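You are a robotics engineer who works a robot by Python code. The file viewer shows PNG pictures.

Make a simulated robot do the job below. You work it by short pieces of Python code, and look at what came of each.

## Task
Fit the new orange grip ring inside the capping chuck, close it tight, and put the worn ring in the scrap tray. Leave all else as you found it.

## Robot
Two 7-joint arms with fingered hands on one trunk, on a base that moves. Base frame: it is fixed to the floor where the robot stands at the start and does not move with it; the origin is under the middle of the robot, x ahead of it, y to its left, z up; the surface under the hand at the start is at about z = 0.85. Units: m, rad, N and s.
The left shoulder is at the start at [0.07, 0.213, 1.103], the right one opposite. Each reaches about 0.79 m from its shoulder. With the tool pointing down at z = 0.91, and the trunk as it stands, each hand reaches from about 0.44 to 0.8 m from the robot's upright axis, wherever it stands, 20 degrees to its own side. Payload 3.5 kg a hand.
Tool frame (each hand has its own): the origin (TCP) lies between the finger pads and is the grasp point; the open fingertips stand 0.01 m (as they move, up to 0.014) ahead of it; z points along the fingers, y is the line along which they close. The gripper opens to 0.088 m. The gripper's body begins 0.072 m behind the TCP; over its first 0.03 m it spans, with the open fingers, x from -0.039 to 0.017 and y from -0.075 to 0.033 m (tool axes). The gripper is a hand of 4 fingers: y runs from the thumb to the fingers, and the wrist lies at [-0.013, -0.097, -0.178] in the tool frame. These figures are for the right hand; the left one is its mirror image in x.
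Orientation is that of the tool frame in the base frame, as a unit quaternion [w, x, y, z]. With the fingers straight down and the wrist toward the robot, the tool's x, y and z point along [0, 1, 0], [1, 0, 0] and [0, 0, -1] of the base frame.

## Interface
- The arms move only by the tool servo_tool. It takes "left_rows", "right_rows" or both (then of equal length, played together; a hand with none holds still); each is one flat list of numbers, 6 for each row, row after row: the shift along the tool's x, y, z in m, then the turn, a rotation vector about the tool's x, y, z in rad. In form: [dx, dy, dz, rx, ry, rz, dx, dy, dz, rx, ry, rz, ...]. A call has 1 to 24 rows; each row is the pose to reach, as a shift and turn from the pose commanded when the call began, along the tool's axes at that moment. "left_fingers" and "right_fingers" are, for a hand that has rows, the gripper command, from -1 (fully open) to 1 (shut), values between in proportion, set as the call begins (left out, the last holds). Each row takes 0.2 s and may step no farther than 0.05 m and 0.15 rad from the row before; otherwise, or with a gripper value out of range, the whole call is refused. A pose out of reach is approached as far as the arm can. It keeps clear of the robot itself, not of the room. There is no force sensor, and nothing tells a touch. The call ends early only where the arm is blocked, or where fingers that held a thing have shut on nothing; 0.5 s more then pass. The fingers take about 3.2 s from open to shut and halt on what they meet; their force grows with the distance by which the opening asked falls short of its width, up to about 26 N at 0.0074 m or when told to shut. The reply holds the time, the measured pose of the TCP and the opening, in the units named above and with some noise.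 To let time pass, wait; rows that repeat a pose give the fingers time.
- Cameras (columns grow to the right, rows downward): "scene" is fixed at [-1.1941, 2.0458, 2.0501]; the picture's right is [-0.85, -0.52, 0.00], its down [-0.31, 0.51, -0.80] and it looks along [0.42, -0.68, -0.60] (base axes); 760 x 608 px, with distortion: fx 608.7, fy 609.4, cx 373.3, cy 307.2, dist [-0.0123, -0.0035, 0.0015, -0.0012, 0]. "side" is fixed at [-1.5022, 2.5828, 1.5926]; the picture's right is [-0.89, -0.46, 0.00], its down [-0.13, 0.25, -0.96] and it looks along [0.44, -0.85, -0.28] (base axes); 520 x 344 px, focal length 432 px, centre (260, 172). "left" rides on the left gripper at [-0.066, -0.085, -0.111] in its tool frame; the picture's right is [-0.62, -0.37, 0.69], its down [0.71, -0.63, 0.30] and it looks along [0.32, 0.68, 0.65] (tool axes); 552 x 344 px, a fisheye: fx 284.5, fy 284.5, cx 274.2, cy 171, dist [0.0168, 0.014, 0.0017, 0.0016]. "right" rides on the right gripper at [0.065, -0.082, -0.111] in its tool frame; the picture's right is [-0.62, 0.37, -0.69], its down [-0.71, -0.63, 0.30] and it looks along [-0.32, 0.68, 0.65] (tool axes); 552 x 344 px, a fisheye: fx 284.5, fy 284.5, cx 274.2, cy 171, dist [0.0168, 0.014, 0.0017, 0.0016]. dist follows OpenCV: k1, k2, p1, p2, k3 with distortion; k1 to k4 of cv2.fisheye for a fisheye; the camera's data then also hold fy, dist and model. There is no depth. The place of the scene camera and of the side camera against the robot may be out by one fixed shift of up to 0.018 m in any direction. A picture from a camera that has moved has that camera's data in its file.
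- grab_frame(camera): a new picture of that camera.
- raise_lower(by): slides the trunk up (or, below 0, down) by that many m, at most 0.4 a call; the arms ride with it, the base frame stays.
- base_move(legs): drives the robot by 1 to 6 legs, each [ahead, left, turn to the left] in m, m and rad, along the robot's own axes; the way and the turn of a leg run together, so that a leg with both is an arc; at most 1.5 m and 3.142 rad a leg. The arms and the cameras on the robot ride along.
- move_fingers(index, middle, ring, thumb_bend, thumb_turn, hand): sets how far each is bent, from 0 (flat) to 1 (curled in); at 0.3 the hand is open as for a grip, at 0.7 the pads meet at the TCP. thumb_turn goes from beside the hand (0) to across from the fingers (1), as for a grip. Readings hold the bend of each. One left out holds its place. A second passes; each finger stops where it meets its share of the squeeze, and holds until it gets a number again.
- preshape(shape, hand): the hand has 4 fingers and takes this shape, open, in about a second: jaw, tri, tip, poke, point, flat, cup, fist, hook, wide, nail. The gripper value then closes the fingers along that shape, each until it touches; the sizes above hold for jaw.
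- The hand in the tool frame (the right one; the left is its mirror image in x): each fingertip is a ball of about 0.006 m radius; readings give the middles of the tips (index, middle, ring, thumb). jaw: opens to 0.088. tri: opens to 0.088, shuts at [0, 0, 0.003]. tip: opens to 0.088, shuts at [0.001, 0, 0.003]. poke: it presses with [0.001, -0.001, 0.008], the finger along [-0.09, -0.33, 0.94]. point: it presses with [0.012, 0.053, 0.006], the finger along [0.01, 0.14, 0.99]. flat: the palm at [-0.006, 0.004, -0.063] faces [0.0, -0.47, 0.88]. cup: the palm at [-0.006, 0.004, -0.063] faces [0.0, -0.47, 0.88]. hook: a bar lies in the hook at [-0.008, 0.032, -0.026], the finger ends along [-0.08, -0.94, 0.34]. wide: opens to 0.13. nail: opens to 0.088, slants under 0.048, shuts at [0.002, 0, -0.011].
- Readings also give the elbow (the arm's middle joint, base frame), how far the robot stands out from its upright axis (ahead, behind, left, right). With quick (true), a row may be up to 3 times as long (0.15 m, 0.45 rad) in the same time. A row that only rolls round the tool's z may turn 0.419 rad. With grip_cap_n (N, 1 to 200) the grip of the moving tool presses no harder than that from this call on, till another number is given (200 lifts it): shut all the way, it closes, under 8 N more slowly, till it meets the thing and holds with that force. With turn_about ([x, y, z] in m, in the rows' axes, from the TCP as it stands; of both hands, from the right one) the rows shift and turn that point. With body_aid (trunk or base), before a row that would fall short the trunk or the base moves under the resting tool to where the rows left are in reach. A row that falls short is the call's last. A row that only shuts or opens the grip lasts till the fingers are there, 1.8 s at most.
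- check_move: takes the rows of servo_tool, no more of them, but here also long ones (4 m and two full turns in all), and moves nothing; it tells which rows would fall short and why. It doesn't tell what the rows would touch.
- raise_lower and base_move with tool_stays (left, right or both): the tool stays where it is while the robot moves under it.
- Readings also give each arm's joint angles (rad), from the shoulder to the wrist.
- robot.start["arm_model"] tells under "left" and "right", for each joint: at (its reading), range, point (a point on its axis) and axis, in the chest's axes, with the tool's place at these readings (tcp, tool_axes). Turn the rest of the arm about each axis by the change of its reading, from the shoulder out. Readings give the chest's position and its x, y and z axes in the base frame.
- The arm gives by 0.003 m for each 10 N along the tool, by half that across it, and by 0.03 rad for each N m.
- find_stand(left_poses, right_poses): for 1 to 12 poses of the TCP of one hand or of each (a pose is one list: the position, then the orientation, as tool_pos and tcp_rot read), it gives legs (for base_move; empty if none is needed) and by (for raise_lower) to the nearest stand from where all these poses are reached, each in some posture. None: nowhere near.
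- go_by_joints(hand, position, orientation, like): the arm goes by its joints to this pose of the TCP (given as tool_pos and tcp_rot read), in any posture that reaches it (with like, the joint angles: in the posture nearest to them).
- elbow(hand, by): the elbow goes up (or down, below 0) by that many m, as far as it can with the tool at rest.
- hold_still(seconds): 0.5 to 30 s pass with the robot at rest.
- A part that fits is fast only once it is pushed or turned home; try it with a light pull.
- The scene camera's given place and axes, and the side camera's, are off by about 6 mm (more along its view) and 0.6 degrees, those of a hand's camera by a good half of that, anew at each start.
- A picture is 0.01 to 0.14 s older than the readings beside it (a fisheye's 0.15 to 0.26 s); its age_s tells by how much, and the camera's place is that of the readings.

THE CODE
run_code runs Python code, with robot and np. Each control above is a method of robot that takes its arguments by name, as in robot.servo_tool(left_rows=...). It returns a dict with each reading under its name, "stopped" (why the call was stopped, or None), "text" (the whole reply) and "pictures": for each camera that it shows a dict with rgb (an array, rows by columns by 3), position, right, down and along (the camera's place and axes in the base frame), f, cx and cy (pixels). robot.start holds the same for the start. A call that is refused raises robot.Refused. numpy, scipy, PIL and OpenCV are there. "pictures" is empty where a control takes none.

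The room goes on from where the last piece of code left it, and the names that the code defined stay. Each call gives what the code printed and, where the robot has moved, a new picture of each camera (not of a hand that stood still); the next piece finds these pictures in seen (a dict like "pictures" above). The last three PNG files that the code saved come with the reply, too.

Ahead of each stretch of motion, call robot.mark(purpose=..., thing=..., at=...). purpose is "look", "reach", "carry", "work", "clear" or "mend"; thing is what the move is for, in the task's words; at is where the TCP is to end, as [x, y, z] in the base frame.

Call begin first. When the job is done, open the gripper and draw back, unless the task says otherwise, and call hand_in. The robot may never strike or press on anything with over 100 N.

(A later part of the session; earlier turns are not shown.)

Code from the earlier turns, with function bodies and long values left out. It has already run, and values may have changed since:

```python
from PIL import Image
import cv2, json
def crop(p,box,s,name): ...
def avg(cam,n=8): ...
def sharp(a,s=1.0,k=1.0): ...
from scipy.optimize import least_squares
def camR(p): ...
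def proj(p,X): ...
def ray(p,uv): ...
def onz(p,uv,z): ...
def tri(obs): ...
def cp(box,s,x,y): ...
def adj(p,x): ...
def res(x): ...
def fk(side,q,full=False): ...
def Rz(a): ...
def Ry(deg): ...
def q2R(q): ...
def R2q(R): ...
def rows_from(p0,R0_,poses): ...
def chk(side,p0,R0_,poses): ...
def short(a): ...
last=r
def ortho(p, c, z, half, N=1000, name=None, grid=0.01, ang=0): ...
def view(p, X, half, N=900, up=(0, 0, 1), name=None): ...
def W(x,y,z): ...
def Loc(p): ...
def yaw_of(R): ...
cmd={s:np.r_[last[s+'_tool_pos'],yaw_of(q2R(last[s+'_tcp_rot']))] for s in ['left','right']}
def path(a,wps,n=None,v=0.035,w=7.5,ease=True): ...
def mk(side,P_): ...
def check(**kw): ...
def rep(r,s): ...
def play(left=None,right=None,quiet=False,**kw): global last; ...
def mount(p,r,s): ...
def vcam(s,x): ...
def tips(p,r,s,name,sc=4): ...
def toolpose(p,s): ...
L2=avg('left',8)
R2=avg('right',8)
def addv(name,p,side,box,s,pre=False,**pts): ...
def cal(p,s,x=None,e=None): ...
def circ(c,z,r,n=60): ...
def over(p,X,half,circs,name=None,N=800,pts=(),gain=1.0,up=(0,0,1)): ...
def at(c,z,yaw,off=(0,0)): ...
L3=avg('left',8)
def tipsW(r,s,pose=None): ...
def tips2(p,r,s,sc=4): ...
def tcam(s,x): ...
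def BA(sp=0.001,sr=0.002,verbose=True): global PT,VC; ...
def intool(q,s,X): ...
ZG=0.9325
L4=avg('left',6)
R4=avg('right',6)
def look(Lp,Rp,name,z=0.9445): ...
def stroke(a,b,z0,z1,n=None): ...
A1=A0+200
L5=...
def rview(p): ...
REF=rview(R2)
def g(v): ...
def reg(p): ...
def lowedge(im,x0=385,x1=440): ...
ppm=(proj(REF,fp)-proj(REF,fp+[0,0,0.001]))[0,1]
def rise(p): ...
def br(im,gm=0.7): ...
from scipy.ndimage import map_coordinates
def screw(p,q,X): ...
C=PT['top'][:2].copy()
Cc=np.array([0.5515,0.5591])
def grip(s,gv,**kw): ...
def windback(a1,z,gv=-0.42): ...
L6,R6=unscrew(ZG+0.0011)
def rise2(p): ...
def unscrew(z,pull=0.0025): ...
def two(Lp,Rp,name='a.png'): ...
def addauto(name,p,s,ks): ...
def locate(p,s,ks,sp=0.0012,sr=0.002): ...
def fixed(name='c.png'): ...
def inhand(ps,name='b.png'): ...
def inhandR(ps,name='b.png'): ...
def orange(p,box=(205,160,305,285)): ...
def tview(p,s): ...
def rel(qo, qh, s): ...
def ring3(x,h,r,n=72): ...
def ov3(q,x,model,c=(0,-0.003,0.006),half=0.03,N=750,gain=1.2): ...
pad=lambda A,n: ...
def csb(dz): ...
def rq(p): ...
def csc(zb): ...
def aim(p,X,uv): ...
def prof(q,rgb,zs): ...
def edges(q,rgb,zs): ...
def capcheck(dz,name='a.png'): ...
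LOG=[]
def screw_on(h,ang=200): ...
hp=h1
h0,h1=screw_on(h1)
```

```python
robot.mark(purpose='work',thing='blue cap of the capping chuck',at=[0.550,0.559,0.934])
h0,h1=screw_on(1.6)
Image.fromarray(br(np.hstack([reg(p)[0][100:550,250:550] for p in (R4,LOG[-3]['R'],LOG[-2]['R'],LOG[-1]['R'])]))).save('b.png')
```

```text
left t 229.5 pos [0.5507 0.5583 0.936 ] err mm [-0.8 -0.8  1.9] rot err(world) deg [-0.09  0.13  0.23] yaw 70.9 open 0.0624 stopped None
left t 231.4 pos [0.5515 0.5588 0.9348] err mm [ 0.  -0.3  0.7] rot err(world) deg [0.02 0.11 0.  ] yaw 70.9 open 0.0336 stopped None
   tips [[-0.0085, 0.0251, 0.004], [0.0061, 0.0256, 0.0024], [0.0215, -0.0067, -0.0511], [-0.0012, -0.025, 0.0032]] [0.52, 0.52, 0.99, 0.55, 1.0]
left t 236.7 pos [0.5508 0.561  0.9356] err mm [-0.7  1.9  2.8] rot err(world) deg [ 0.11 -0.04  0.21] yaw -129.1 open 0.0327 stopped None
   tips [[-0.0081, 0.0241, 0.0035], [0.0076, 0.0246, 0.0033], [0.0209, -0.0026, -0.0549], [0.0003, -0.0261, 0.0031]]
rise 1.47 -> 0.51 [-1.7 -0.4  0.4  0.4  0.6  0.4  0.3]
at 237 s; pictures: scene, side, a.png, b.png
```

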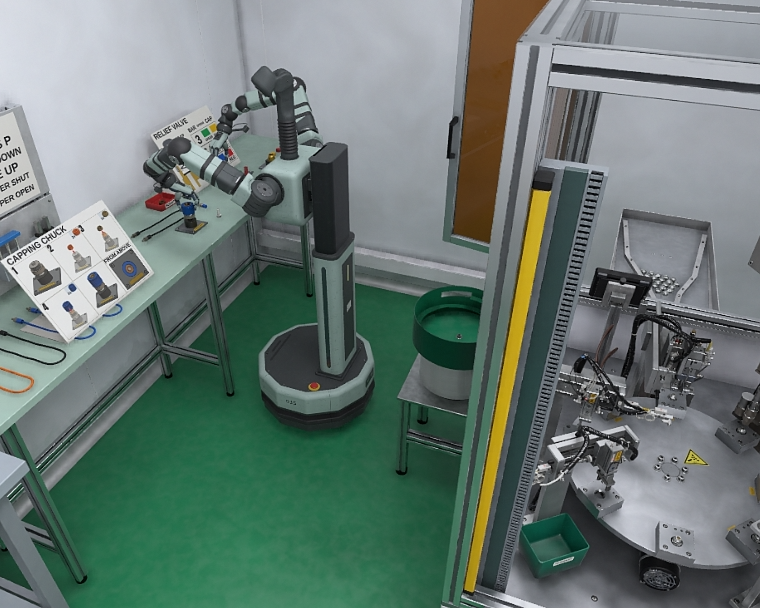

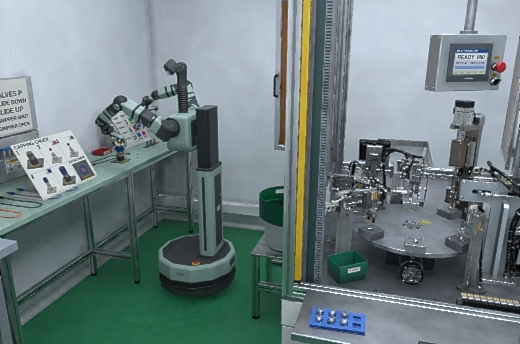

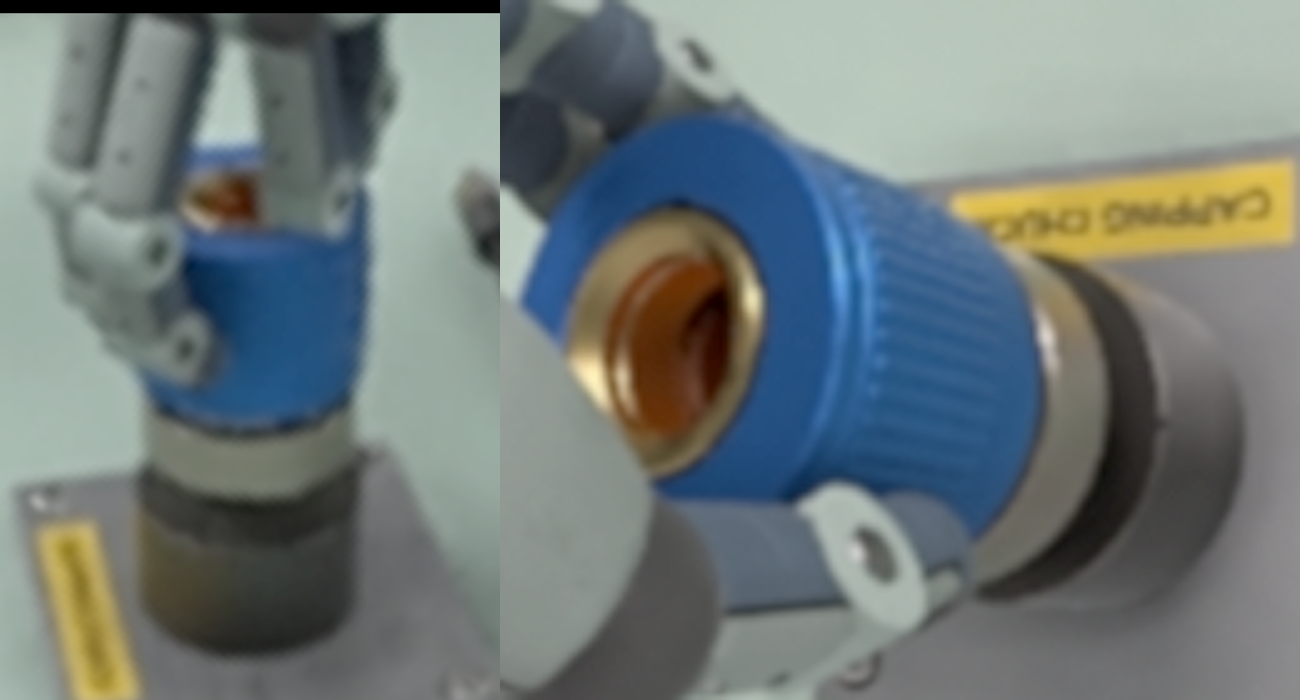

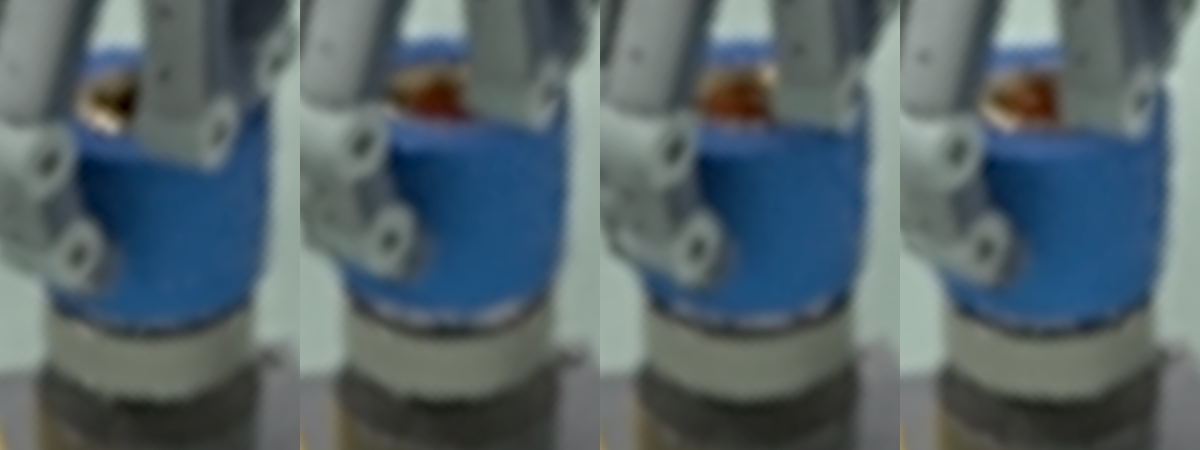

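```python
robot.mark(purpose='work',thing='blue cap of the capping chuck',at=[0.550,0.559,0.934])
z=ZG+0.0006
windback(A1,z); grip('left',1.0)
SEG=[dict(L=avg('left',4),r=last,yaw=A1)]
def seg(a,n=None):
    y=cmd['left'][3]; z=cmd['left'][2]
    r=play(left=stroke(y,y-a,z,z-0.001*a/200,n),quiet=True)
    Lp=avg('left',4); Rp=avg('right',4)
    lag=(yaw_of(q2R(r['left_tcp_rot']))-cmd['left'][3]+180)%360-180; lag2=(yaw_of(toolpose(Lp,'left')[1])-cmd['left'][3]+180)%360-180
    T=np.array(r['left_fingertips']); tw=((T[0,0]+T[1,0])/2-T[3,0])*1e3
    print('turned',round(A1-cmd['left'][3]),'lag',round(lag,2),round(lag2,2),'twist mm',round(tw,1),'open',r['left_opening'],'rise',rise(Rp),'err',np.round((np.array(r['left_tool_pos'])-cmd['left'][:3])*1e3,1),T[[0,1,3]].tolist())
    SEG.append(dict(L=Lp,R=Rp,r=r,yaw=cmd['left'][3])); return (lag+lag2)/2,tw
for i in range(6):
    lag,tw=seg(32)
    if lag>0.7 or tw>4: break
def strip(ps,name='a.png'):
    Image.fromarray(br(np.hstack([cv2.resize(p['rgb'][135:300,230:370],None,fx=4,fy=4,interpolation=cv2.INTER_CUBIC) for p in ps]))).save(name)
strip([s['L'] for s in SEG[-3:]])
```

```text
left t 240.8 pos [0.5498 0.5574 0.9341] err mm [-1.7 -1.7  1. ] rot err(world) deg [0.02 0.11 0.36] yaw 70.9 open 0.0621 stopped None
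left t 242.5 pos [0.5495 0.5573 0.9343] err mm [-2.  -1.8  1.2] rot err(world) deg [0.02 0.11 0.23] yaw 70.9 open 0.0354 stopped None
   tips [[-0.0069, 0.0271, 0.0026], [0.0082, 0.0259, 0.0032], [0.0214, -0.0059, -0.0508], [0.0001, -0.0241, 0.0034]] [0.51, 0.52, 0.98, 0.55, 1.0]
turned 32 lag 0.44 0.4 twist mm 3.6 open 0.0341 rise 0.65 err [-2.   2.2  1.9] [[-0.0069, 0.0271, 0.0026], [0.0078, 0.0252, 0.0032], [-0.0031, -0.0252, 0.0029]]
turned 64 lag 1.3 1.33 twist mm 7.3 open 0.0336 rise 0.08 err [-1.5  2.4  1.1] [[-0.0082, 0.0263, 0.0034], [0.0108, 0.0237, 0.0033], [-0.006, -0.0251, 0.0018]]
at 245 s; pictures: scene, left, side, a.png
```

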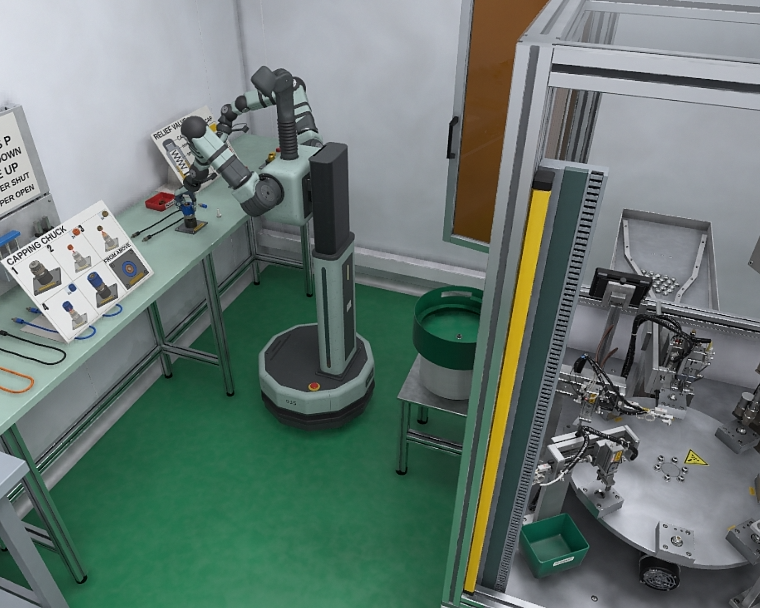

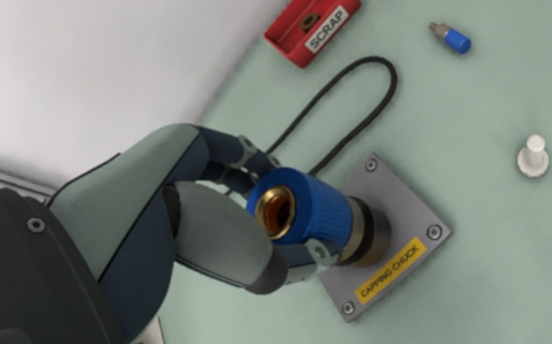

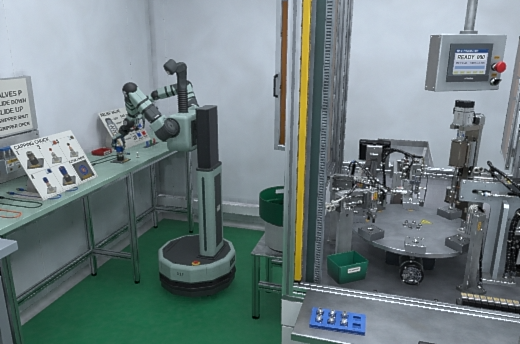

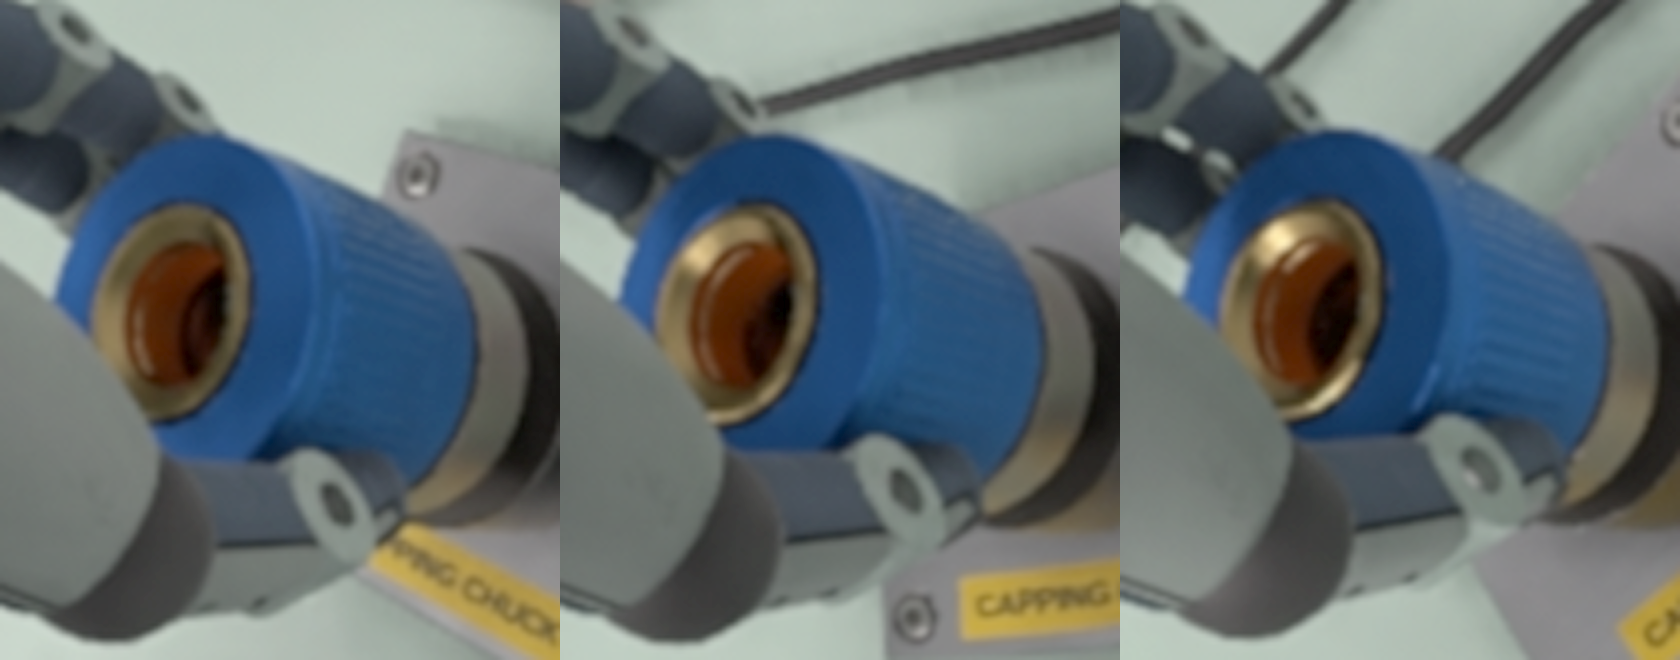

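```python
def ribs(p,ztop=-0.0105):
    q=tview(p,'left'); a=p['rgb'].astype(float); B=(a[...,2]-a[...,0])/(a[...,2]+a[...,0]+10); Y=np.log(a.sum(2)+10)
    c=np.array([0,-0.001]); ang=np.radians(np.arange(20,260,5)); rr=np.arange(0.0105,0.0185,0.0001)
    for it in range(3):
        E=[]
        for t in ang:
            X=np.c_[c[0]+rr*np.cos(t),c[1]+rr*np.sin(t),np.full(len(rr),ztop)]
            v=map_coordinates(B,proj(q,X)[:,::-1].T,order=1)
            if v[0]<0.1 and v[-1]>0.3: i=np.argmax(v>0.2); E.append(X[i,:2])
        E=np.array(E); o=least_squares(lambda x:(np.linalg.norm(E-x[:2],axis=1)-x[2])*1e3,[*c,0.014],loss='soft_l1',f_scale=0.2); c=o.x[:2]
    th=np.radians(np.arange(180,240,0.25))
    v=np.mean([map_coordinates(Y,proj(q,np.c_[c[0]+0.0232*np.cos(th),c[1]+0.0232*np.sin(th),np.full(len(th),ztop+h)])[:,::-1].T,order=3) for h in np.arange(0.010,0.026,0.001)],0)
    v=(v-np.polyval(np.polyfit(th-th.mean(),v,5),th-th.mean()))*np.hanning(len(v))
    F={n:np.sum(v*np.exp(-1j*n*(th-th.mean()))) for n in range(36,81,2)}
    return c,o.x[2],F,v
for p in [L3,LOG[-1]['L']]+[s['L'] for s in SEG]:
    c,r_,F,v=ribs(p); n=max(F,key=lambda k:abs(F[k])); print(c,round(r_,4),n,round(abs(F[n]),2),round(-np.degrees(np.angle(F[60]))/60,2))
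```

```text
[ 0.0015 -0.002 ] 0.0142 54 2.56 2.17
[0.0024 0.0006] 0.0141 54 3.06 0.05
[0.0008 0.0029] 0.0142 52 2.01 0.77
[0.0002 0.0021] 0.0144 52 0.91 2.11
[-0.0007  0.0019] 0.0145 54 1.93 2.23
at 245 s; pictures: none, as the robot has not moved
```

```python
def ph(p):
    c,r_,F,v=ribs(p); return round(-np.degrees(np.angle(F[54]))/54,2),round(abs(F[54]),2),c
print([ph(s['L']) for s in SEG],ph(avg('left',4)))
for a in (8.5,2.3):
    lag,tw=seg(a); print('   rib phase in tool',ph(SEG[-1]['L']))
strip([s['L'] for s in SEG[-3:]])
```

```text
[(np.float64(1.44), np.float64(1.98), array([0.0008, 0.0029])), (np.float64(-3.23), np.float64(0.87), array([0.0002, 0.0021])), (np.float64(2.21), np.float64(1.93), array([-0.0007,  0.0019]))] (np.float64(2.26), np.float64(1.93), array([-0.0007,  0.0019]))
turned 72 lag 0.8 0.85 twist mm 5.5 open 0.0323 rise 0.27 err [-0.2 -3.   1.3] [[-0.0074, 0.0231, 0.0022], [0.0109, 0.0242, 0.0035], [-0.0038, -0.0254, 0.0026]]
   rib phase in tool (np.float64(0.31), np.float64(2.15), array([0.0056, 0.0011]))
turned 75 lag 0.1 0.24 twist mm -0.8 open 0.0308 rise 0.17 err [-2.  -8.   1.6] [[-0.0086, 0.0212, 0.0033], [0.0062, 0.0261, 0.0025], [-0.0004, -0.0238, 0.0022]]
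   rib phase in tool (np.float64(-2.42), np.float64(2.11), array([0.0093, 0.0011]))
at 246 s; pictures: scene, right, left, side, a.png
```

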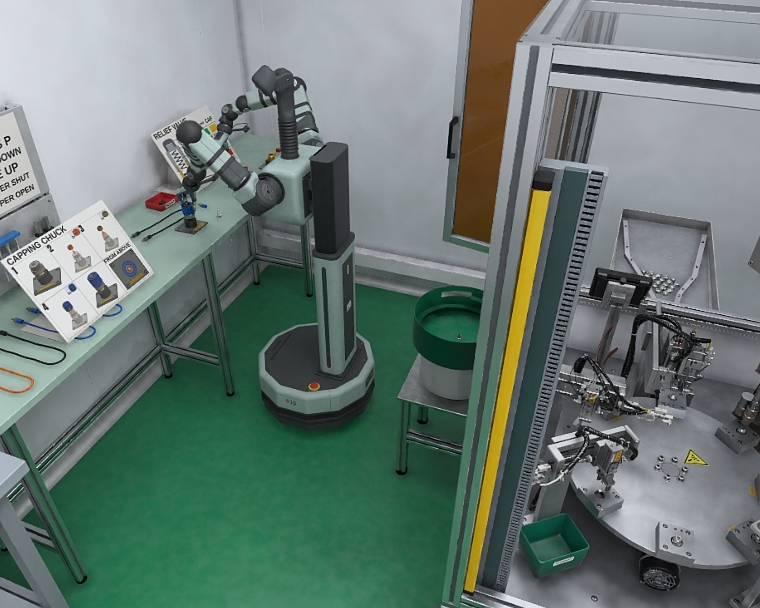

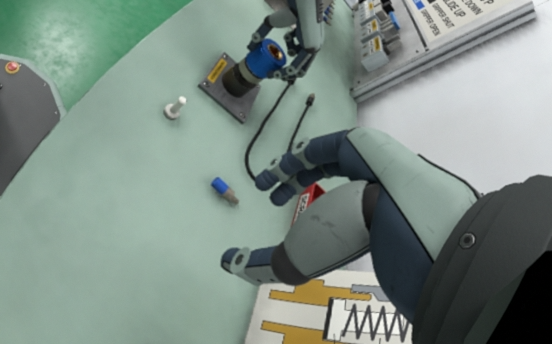

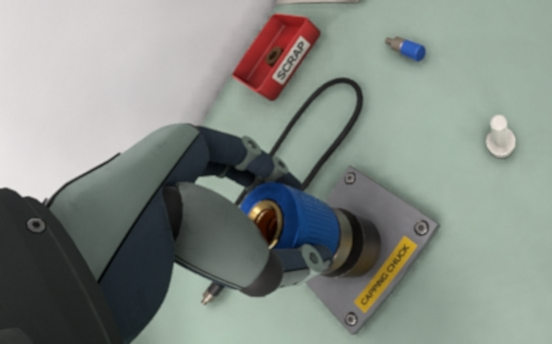

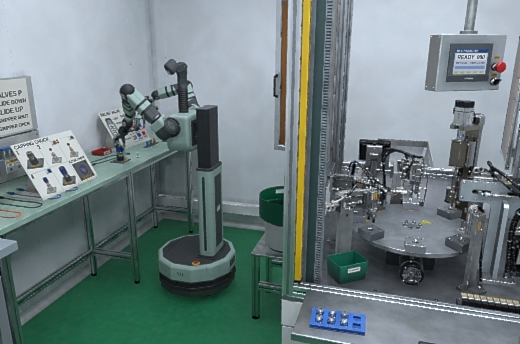

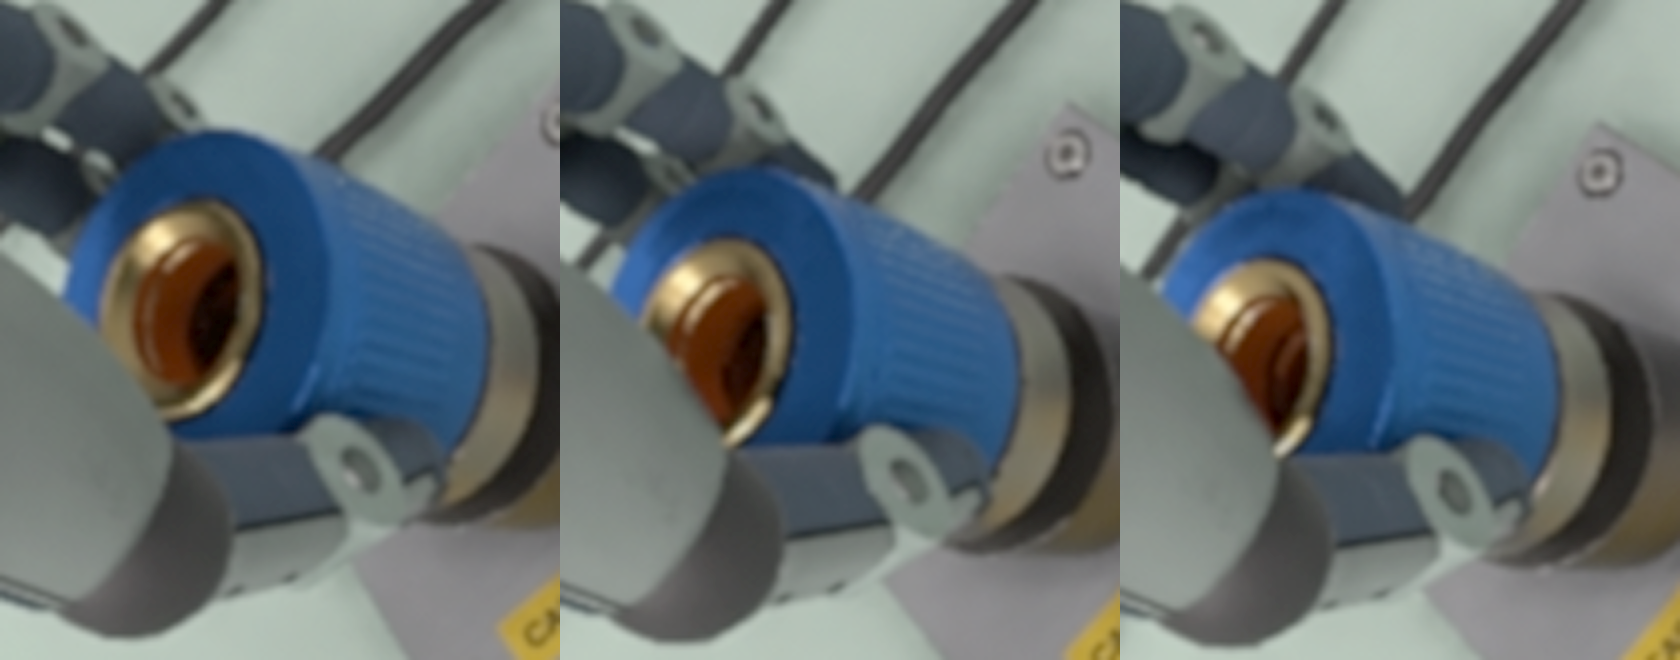

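```python
robot.mark(purpose='clear',thing='blue cap of the capping chuck',at=[0.50,0.62,1.05])
grip('left',-1.0)
L40=avg('left',10); R40=avg('right',10); print('rise',rise(R40),rise2(R40))
for p in [L3]+[s['L'] for s in SEG]+[L40]:
    y=yaw_of(toolpose(p,'left')[1]); f=ph(p); print(round(y,1),f,'world rib phase',round((y-f[0])%(360/54),2))
q40=locate(L40,'left',['sNR','sNL','sFR'])
cs=[(C,0.9454,0.022),(C,0.9454,0.014),(C,0.91,0.023),(C,0.893,0.0215)]
Image.fromarray(np.hstack([over(q_,[*C,0.92],0.04,cs,gain=1.3)['im'] for q_ in (VC['L3'],q40)])).save('a.png')
Image.fromarray(br(np.hstack([cv2.resize(reg(p)[0][100:550,250:550],None,fx=2,fy=2,interpolation=cv2.INTER_CUBIC) for p in (R2,R40)]))).save('b.png')
```

```text
left t 248.8 pos [0.5523 0.5591 0.9347] err mm [0.8 0.  2. ] rot err(world) deg [-0.16  0.17  0.1 ] yaw -3.9 open 0.082 stopped None
   tips [[-0.0068, 0.0491, 0.0021], [0.0072, 0.0496, 0.0039], [0.0211, -0.0065, -0.0472], [0.0, -0.0497, 0.0007]] [0.3, 0.3, 0.95, 0.35, 0.97]
rise 0.35 [-0.3 -0.   0.3  0.1  0.5  0.6  0.3]
-128.8 (np.float64(2.6), np.float64(2.56), array([ 0.0015, -0.002 ])) world rib phase 1.89
71.0 (np.float64(1.44), np.float64(1.98), array([0.0008, 0.0029])) world rib phase 2.91
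39.3 (np.float64(-3.23), np.float64(0.87), array([0.0002, 0.0021])) world rib phase 2.52
8.2 (np.float64(2.21), np.float64(1.93), array([-0.0007,  0.0019])) world rib phase 6.0
-0.8 (np.float64(0.31), np.float64(2.15), array([0.0056, 0.0011])) world rib phase 5.59
-3.7 (np.float64(-2.42), np.float64(2.11), array([0.0093, 0.0011])) world rib phase 5.42
-3.8 (np.float64(2.3), np.float64(2.24), array([0.003 , 0.0002])) world rib phase 0.52
locate [-1.1 -0.5  6.7 -0.4 -0.7  1.1] [ 0.1 -0.9  0.5  0.4 -0.6  0.7]
at 249 s; pictures: scene, left, side, a.png, b.png
```

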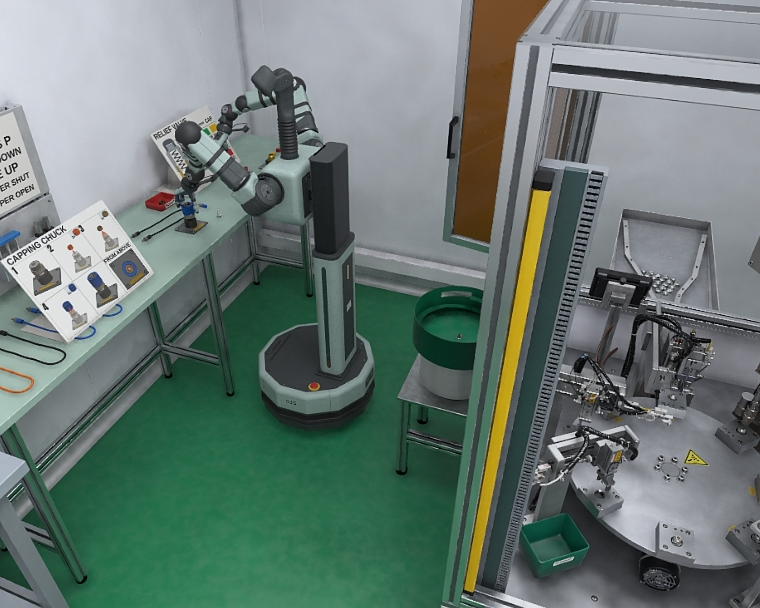

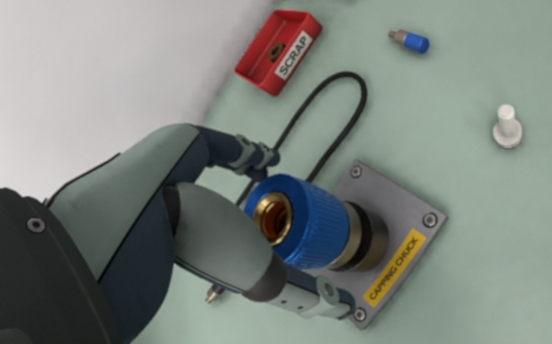

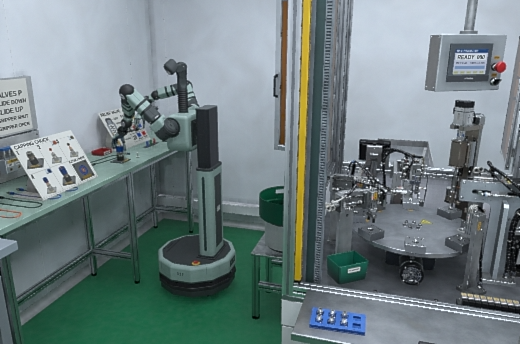

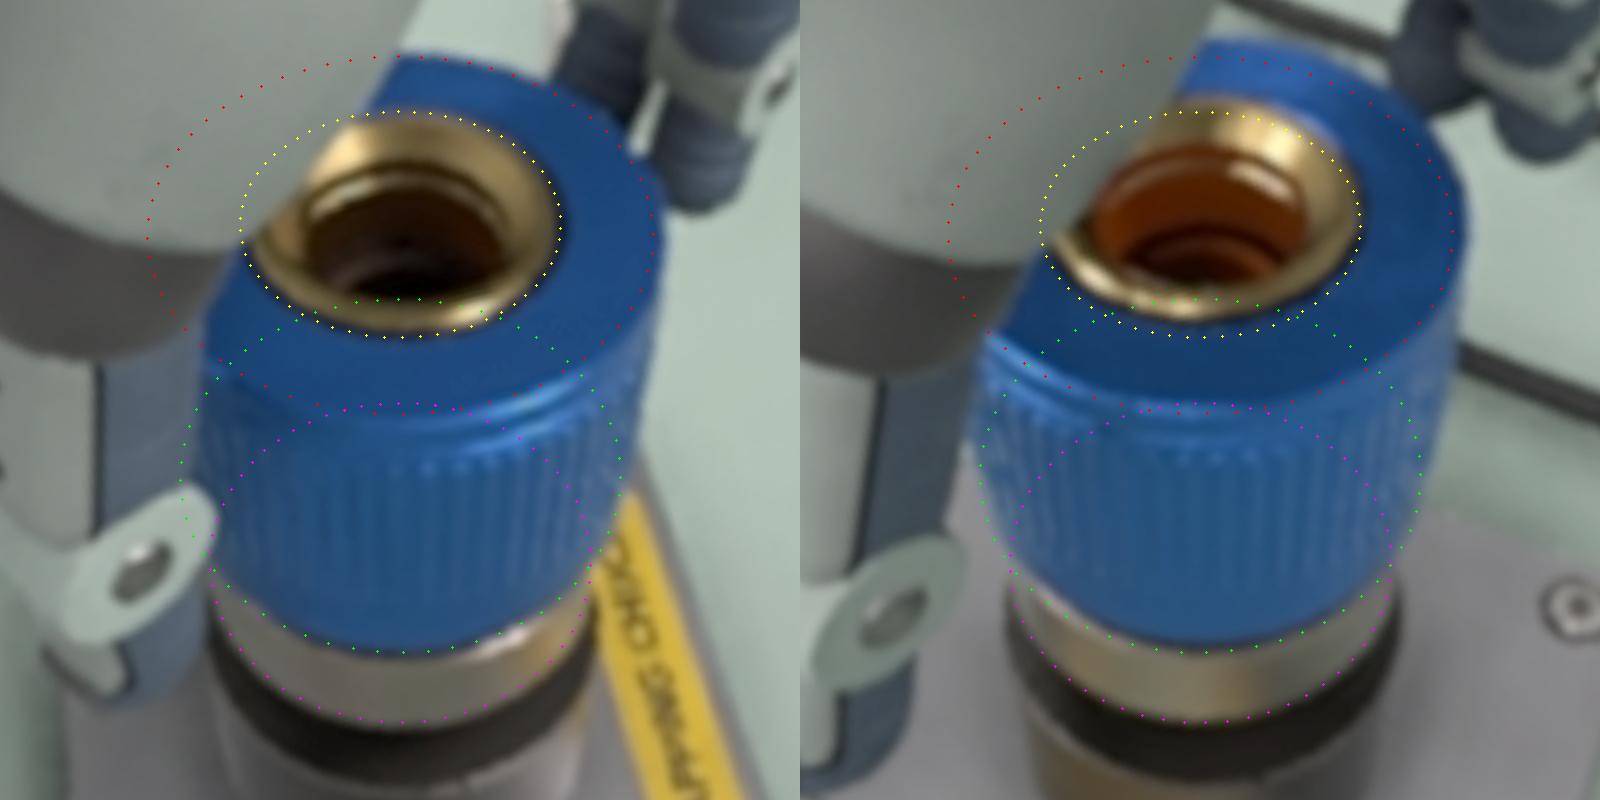

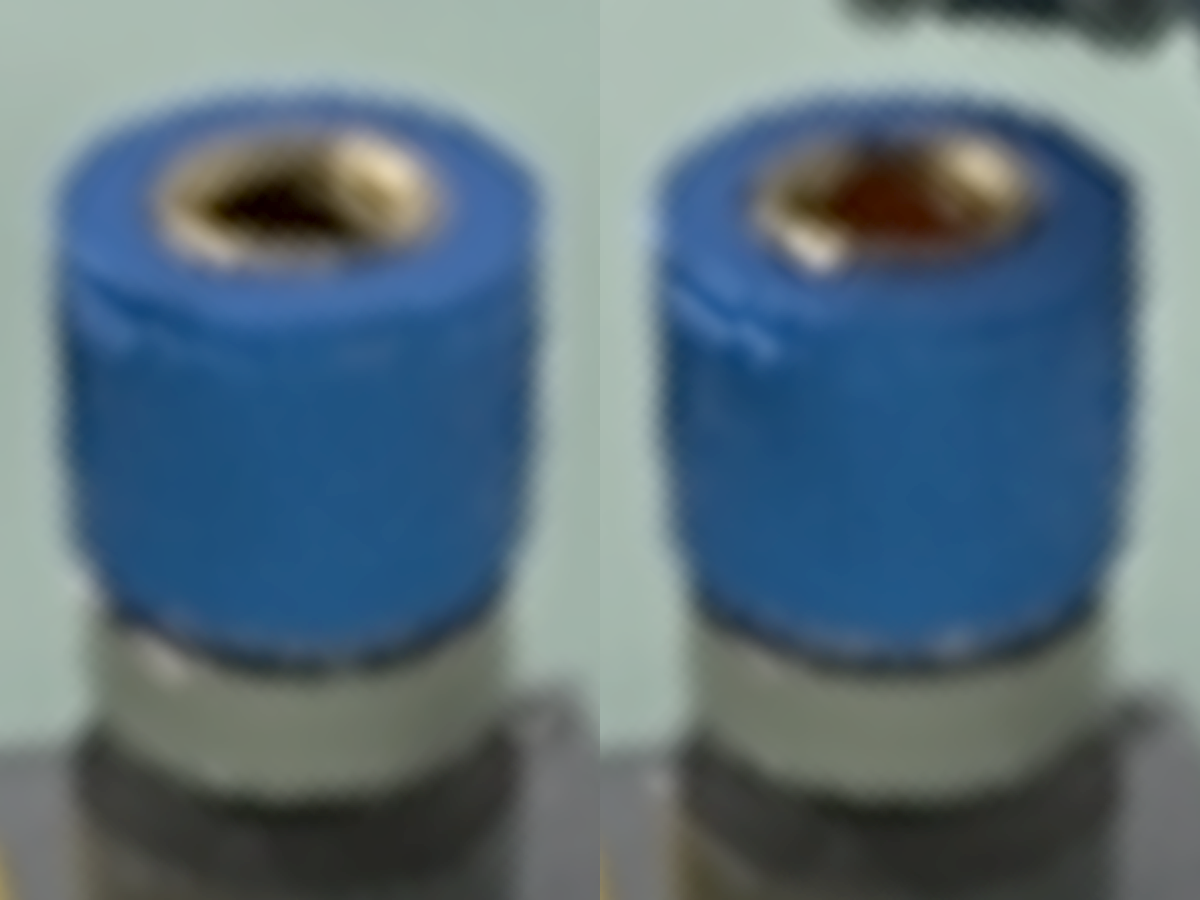

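```python
def gap(p):
    q=cal(p,'left'); a=p['rgb'].astype(float); Y=np.log(a@[0.3,0.59,0.11]+5); Rr=a[...,0]/a.sum(2)
    d=q['position'][:2]-C; a0=np.arctan2(d[1],d[0]); out=[]
    for da in np.radians(np.arange(-30,31,5)):
        u=np.array([np.cos(a0+da),np.sin(a0+da)]); z=np.arange(0.884,0.918,0.00005)
        X=np.c_[np.tile(C+0.0215*u,(len(z),1)),z]; uv=proj(q,X)[:,::-1].T
        y=np.exp(map_coordinates(Y,uv,order=3)); rr=map_coordinates(a[...,2]-a[...,0],uv,order=3)
        g=np.gradient(y); m=(z>0.888)&(z<0.897); i=np.argmax(g*m); w=np.clip(g-0.3*g[i],0,None)*(np.abs(z-z[i])<0.003); z1=(w*z).sum()/w.sum()
        g=np.gradient(rr); m=(z>0.904)&(z<0.914); i=np.argmax(g*m); w=np.clip(g-0.3*g[i],0,None)*(np.abs(z-z[i])<0.003); z2=(w*z).sum()/w.sum()
        m=(np.abs(z-z2)<0.003); z3=z[m][np.argmin(y[m])]
        out.append([z2-z1,z3-z1,z1])
    return np.round(np.median(out,0)*1e3,2)
for n,p in [('orig L2',L2),('orig L3',L3),('orig L4',L4),('out1',L5),('out2',L6),('in5',LOG[-3]['L']),('in6',LOG[-2]['L']),('in6 free',LOG[-1]['La']),('in7',LOG[-1]['L'])]+[('seg',s['L']) for s in SEG]+[('now',L40)]: print(n,gap(p))
def shift(p,y0,y1,x0,x1):
    im=reg(p)[0]; f=lambda a: (a[...,2].astype(np.float32)-a[...,0])/(a.astype(np.float32).sum(2)+30); h=lambda a: np.log(a.astype(np.float32).sum(2)+30); o=[]
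    for fn in (f,h):
        w=np.float32([[1,0,x0],[0,1,y0]]); cc,w=cv2.findTransformECC(fn(REF['rgb'])[y0:y1,x0:x1],fn(im),w,cv2.MOTION_TRANSLATION,(3,100,1e-6),None,3); o+=[(w[0,2]-x0)/5,-(w[1,2]-y0)/ppm]
    return np.round(o,2)
for p in (SEG[1]['R'],SEG[2]['R'],SEG[3]['R'],SEG[4]['R'],R40): print('top',shift(p,135,270,330,460),'bottom',shift(p,380,470,330,470),'collar',shift(p,460,560,280,520)[2:])
```

```text
orig L2 [ 15.95  16.86 891.67]
orig L3 [ 15.79  15.8  892.14]
orig L4 [ 15.8   16.04 891.05]
out1 [ 16.03  15.57 893.69]
out2 [ 16.89  15.84 893.82]
in5 [ 17.55  16.44 892.03]
in6 [ 16.72  16.09 893.47]
in6 free [ 16.53  15.82 890.59]
in7 [ 15.68  15.57 895.2 ]
seg [ 15.51  15.42 893.39]
seg [ 15.85  15.39 891.54]
seg [ 15.25  15.11 894.08]
seg [ 15.44  15.36 892.74]
seg [ 15.6   15.37 890.32]
now [ 15.38  15.28 893.8 ]
top [-0.06  0.23  0.59  0.37] bottom [-1.27  0.62  0.43  0.22] collar [-0.28  0.15]
top [0.01 0.29 0.86 0.16] bottom [-1.39  0.03 -0.64  0.11] collar [-0.34  0.06]
top [ 0.66  0.08 -0.46  0.33] bottom [-1.55  0.22 -1.5  -0.3 ] collar [-0.05 -0.16]
top [ 0.2   0.11 -0.61  0.38] bottom [-0.67  0.11 -1.55 -0.32] collar [-0.11  0.06]
top [-0.28  0.11 -0.52  0.56] bottom [-1.62  0.28 -0.65 -0.21] collar [-0.15 -0.13]
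at 249 s; pictures: none, as the robot has not moved
```

```python
robot.mark(purpose='work',thing='blue cap of the capping chuck',at=[0.551,0.562,0.934])
OFF=(-0.0045,-0.001); y=cmd['left'][3]
r=play(left=np.array([at(Cc,ZG,y,OFF)]*13),left_fingers=1.0); print(r['left_fingertips'])
def wph(p):
    f=ph(p); return round((yaw_of(toolpose(p,'left')[1])-f[0])%(360/54),2),f[1],f[2]
p=avg('left',4); w0=wph(p); print(w0); SEG.append(dict(L=p,r=r,yaw=y))
for a in (5,4,3):
    lag,tw=seg(a); w=wph(SEG[-1]['L']); print('   world rib phase',w)
    if lag>1.4 or np.linalg.norm(w[2]-w0[2])>0.003: break
strip([s['L'] for s in SEG[-3:]])
```

```text
left t 251.9 pos [0.5533 0.5629 0.933 ] err mm [ 0.5 -0.6  0.5] rot err(world) deg [-0.24  0.09  0.1 ] yaw -3.9 open 0.0334 stopped None
[[-0.008, 0.0241, 0.0025], [0.0083, 0.0219, 0.0028], [0.0212, -0.0051, -0.0519], [0.0002, -0.0272, 0.0016]]
(np.float64(1.11), np.float64(2.17), array([-0.0009, -0.0001]))
turned 80 lag 0.48 0.48 twist mm 2.9 open 0.0318 rise 0.31 err [-0.8  2.   1.9] [[-0.0079, 0.0241, 0.0038], [0.0079, 0.0211, 0.003], [-0.0029, -0.0273, 0.0028]]
   world rib phase (np.float64(1.01), np.float64(2.38), array([-0.0027, -0.0001]))
turned 84 lag 0.9 1.0 twist mm 4.7 open 0.0316 rise 0.16 err [0.  1.7 0.4] [[-0.0075, 0.025, 0.004], [0.0079, 0.0211, 0.003], [-0.0045, -0.0274, 0.0022]]
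   world rib phase (np.float64(1.09), np.float64(2.39), array([-0.0036,  0.0001]))
turned 87 lag 1.21 1.1 twist mm 4.9 open 0.0314 rise 0.19 err [0.2 1.8 0.6] [[-0.0064, 0.0251, 0.0028], [0.0079, 0.0211, 0.003], [-0.0042, -0.0266, 0.0035]]
   world rib phase (np.float64(1.29), np.float64(2.39), array([-0.0037,  0.    ]))
at 254 s; pictures: scene, left, side, a.png
```

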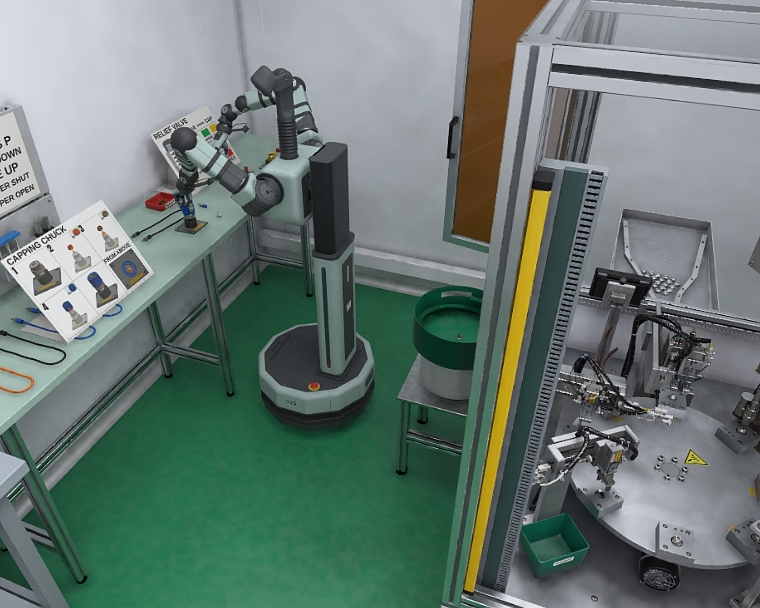

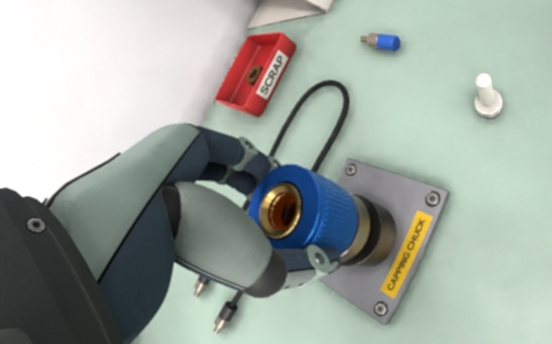

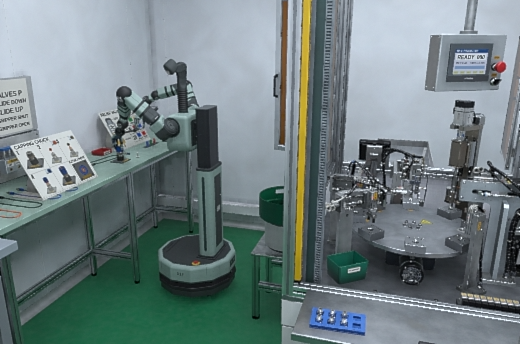

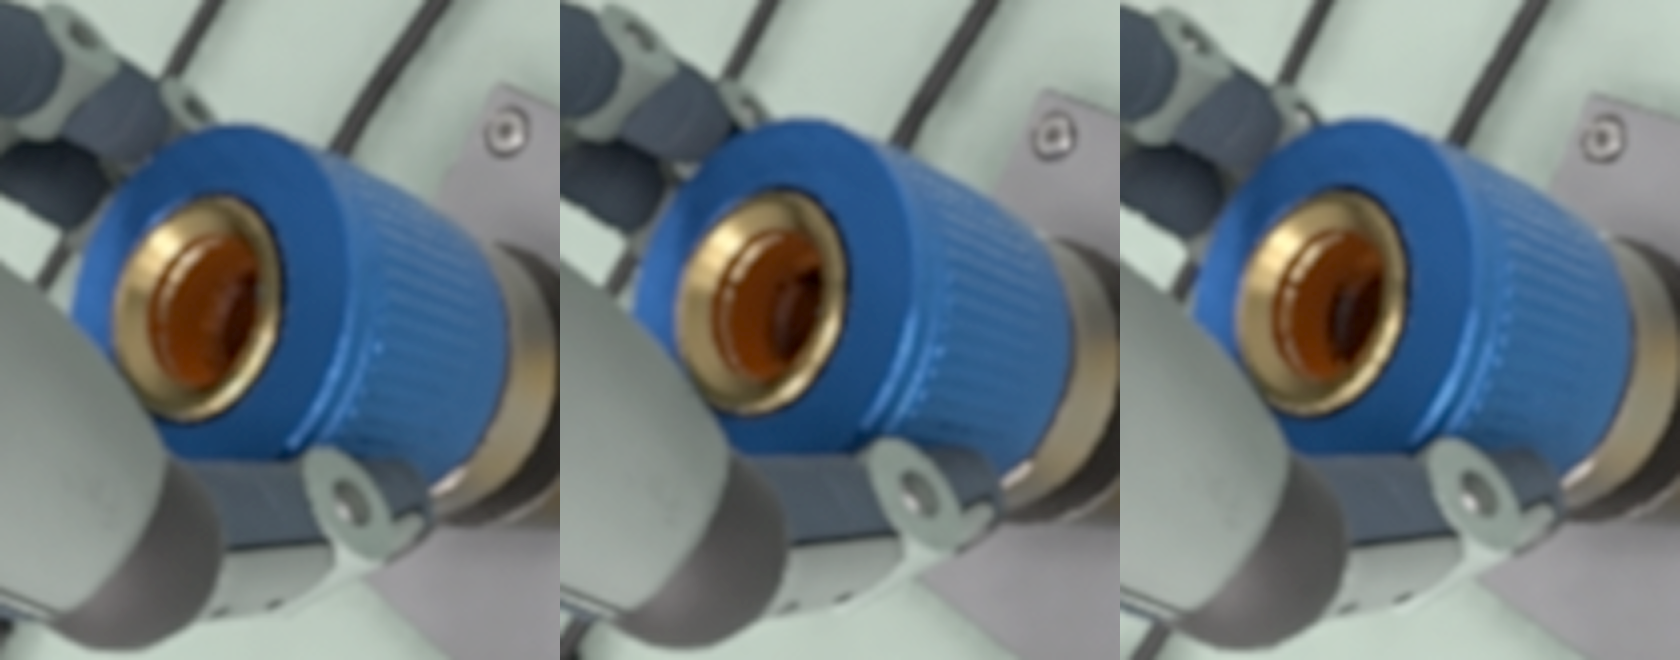

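```python
w1=w
for a in (3,3):
    lag,tw=seg(a); w=wph(SEG[-1]['L']); print('   world rib phase',w)
    if lag>1.6 or np.linalg.norm(w[2]-w1[2])>0.002: break
strip([s['L'] for s in SEG[-3:]])
```

```text
turned 90 lag 0.77 0.73 twist mm -16.8 open 0.0246 rise 0.43 err [5.4 3.9 1.6] [[-0.007, 0.0199, 0.0032], [0.0068, 0.0156, 0.0019], [0.0167, -0.0062, -0.0038]]
   world rib phase (np.float64(0.95), np.float64(2.29), array([-0.0056, -0.0003]))
turned 93 lag 0.88 0.93 twist mm -14.8 open 0.0155 rise 0.43 err [9.7 8.9 2.7] [[-0.0097, 0.018, 0.004], [0.0064, 0.009, 0.0005], [0.0132, -0.0008, -0.0051]]
   world rib phase (np.float64(0.81), np.float64(2.95), array([-0.0139, -0.0064]))
at 255 s; pictures: scene, left, side, a.png
```

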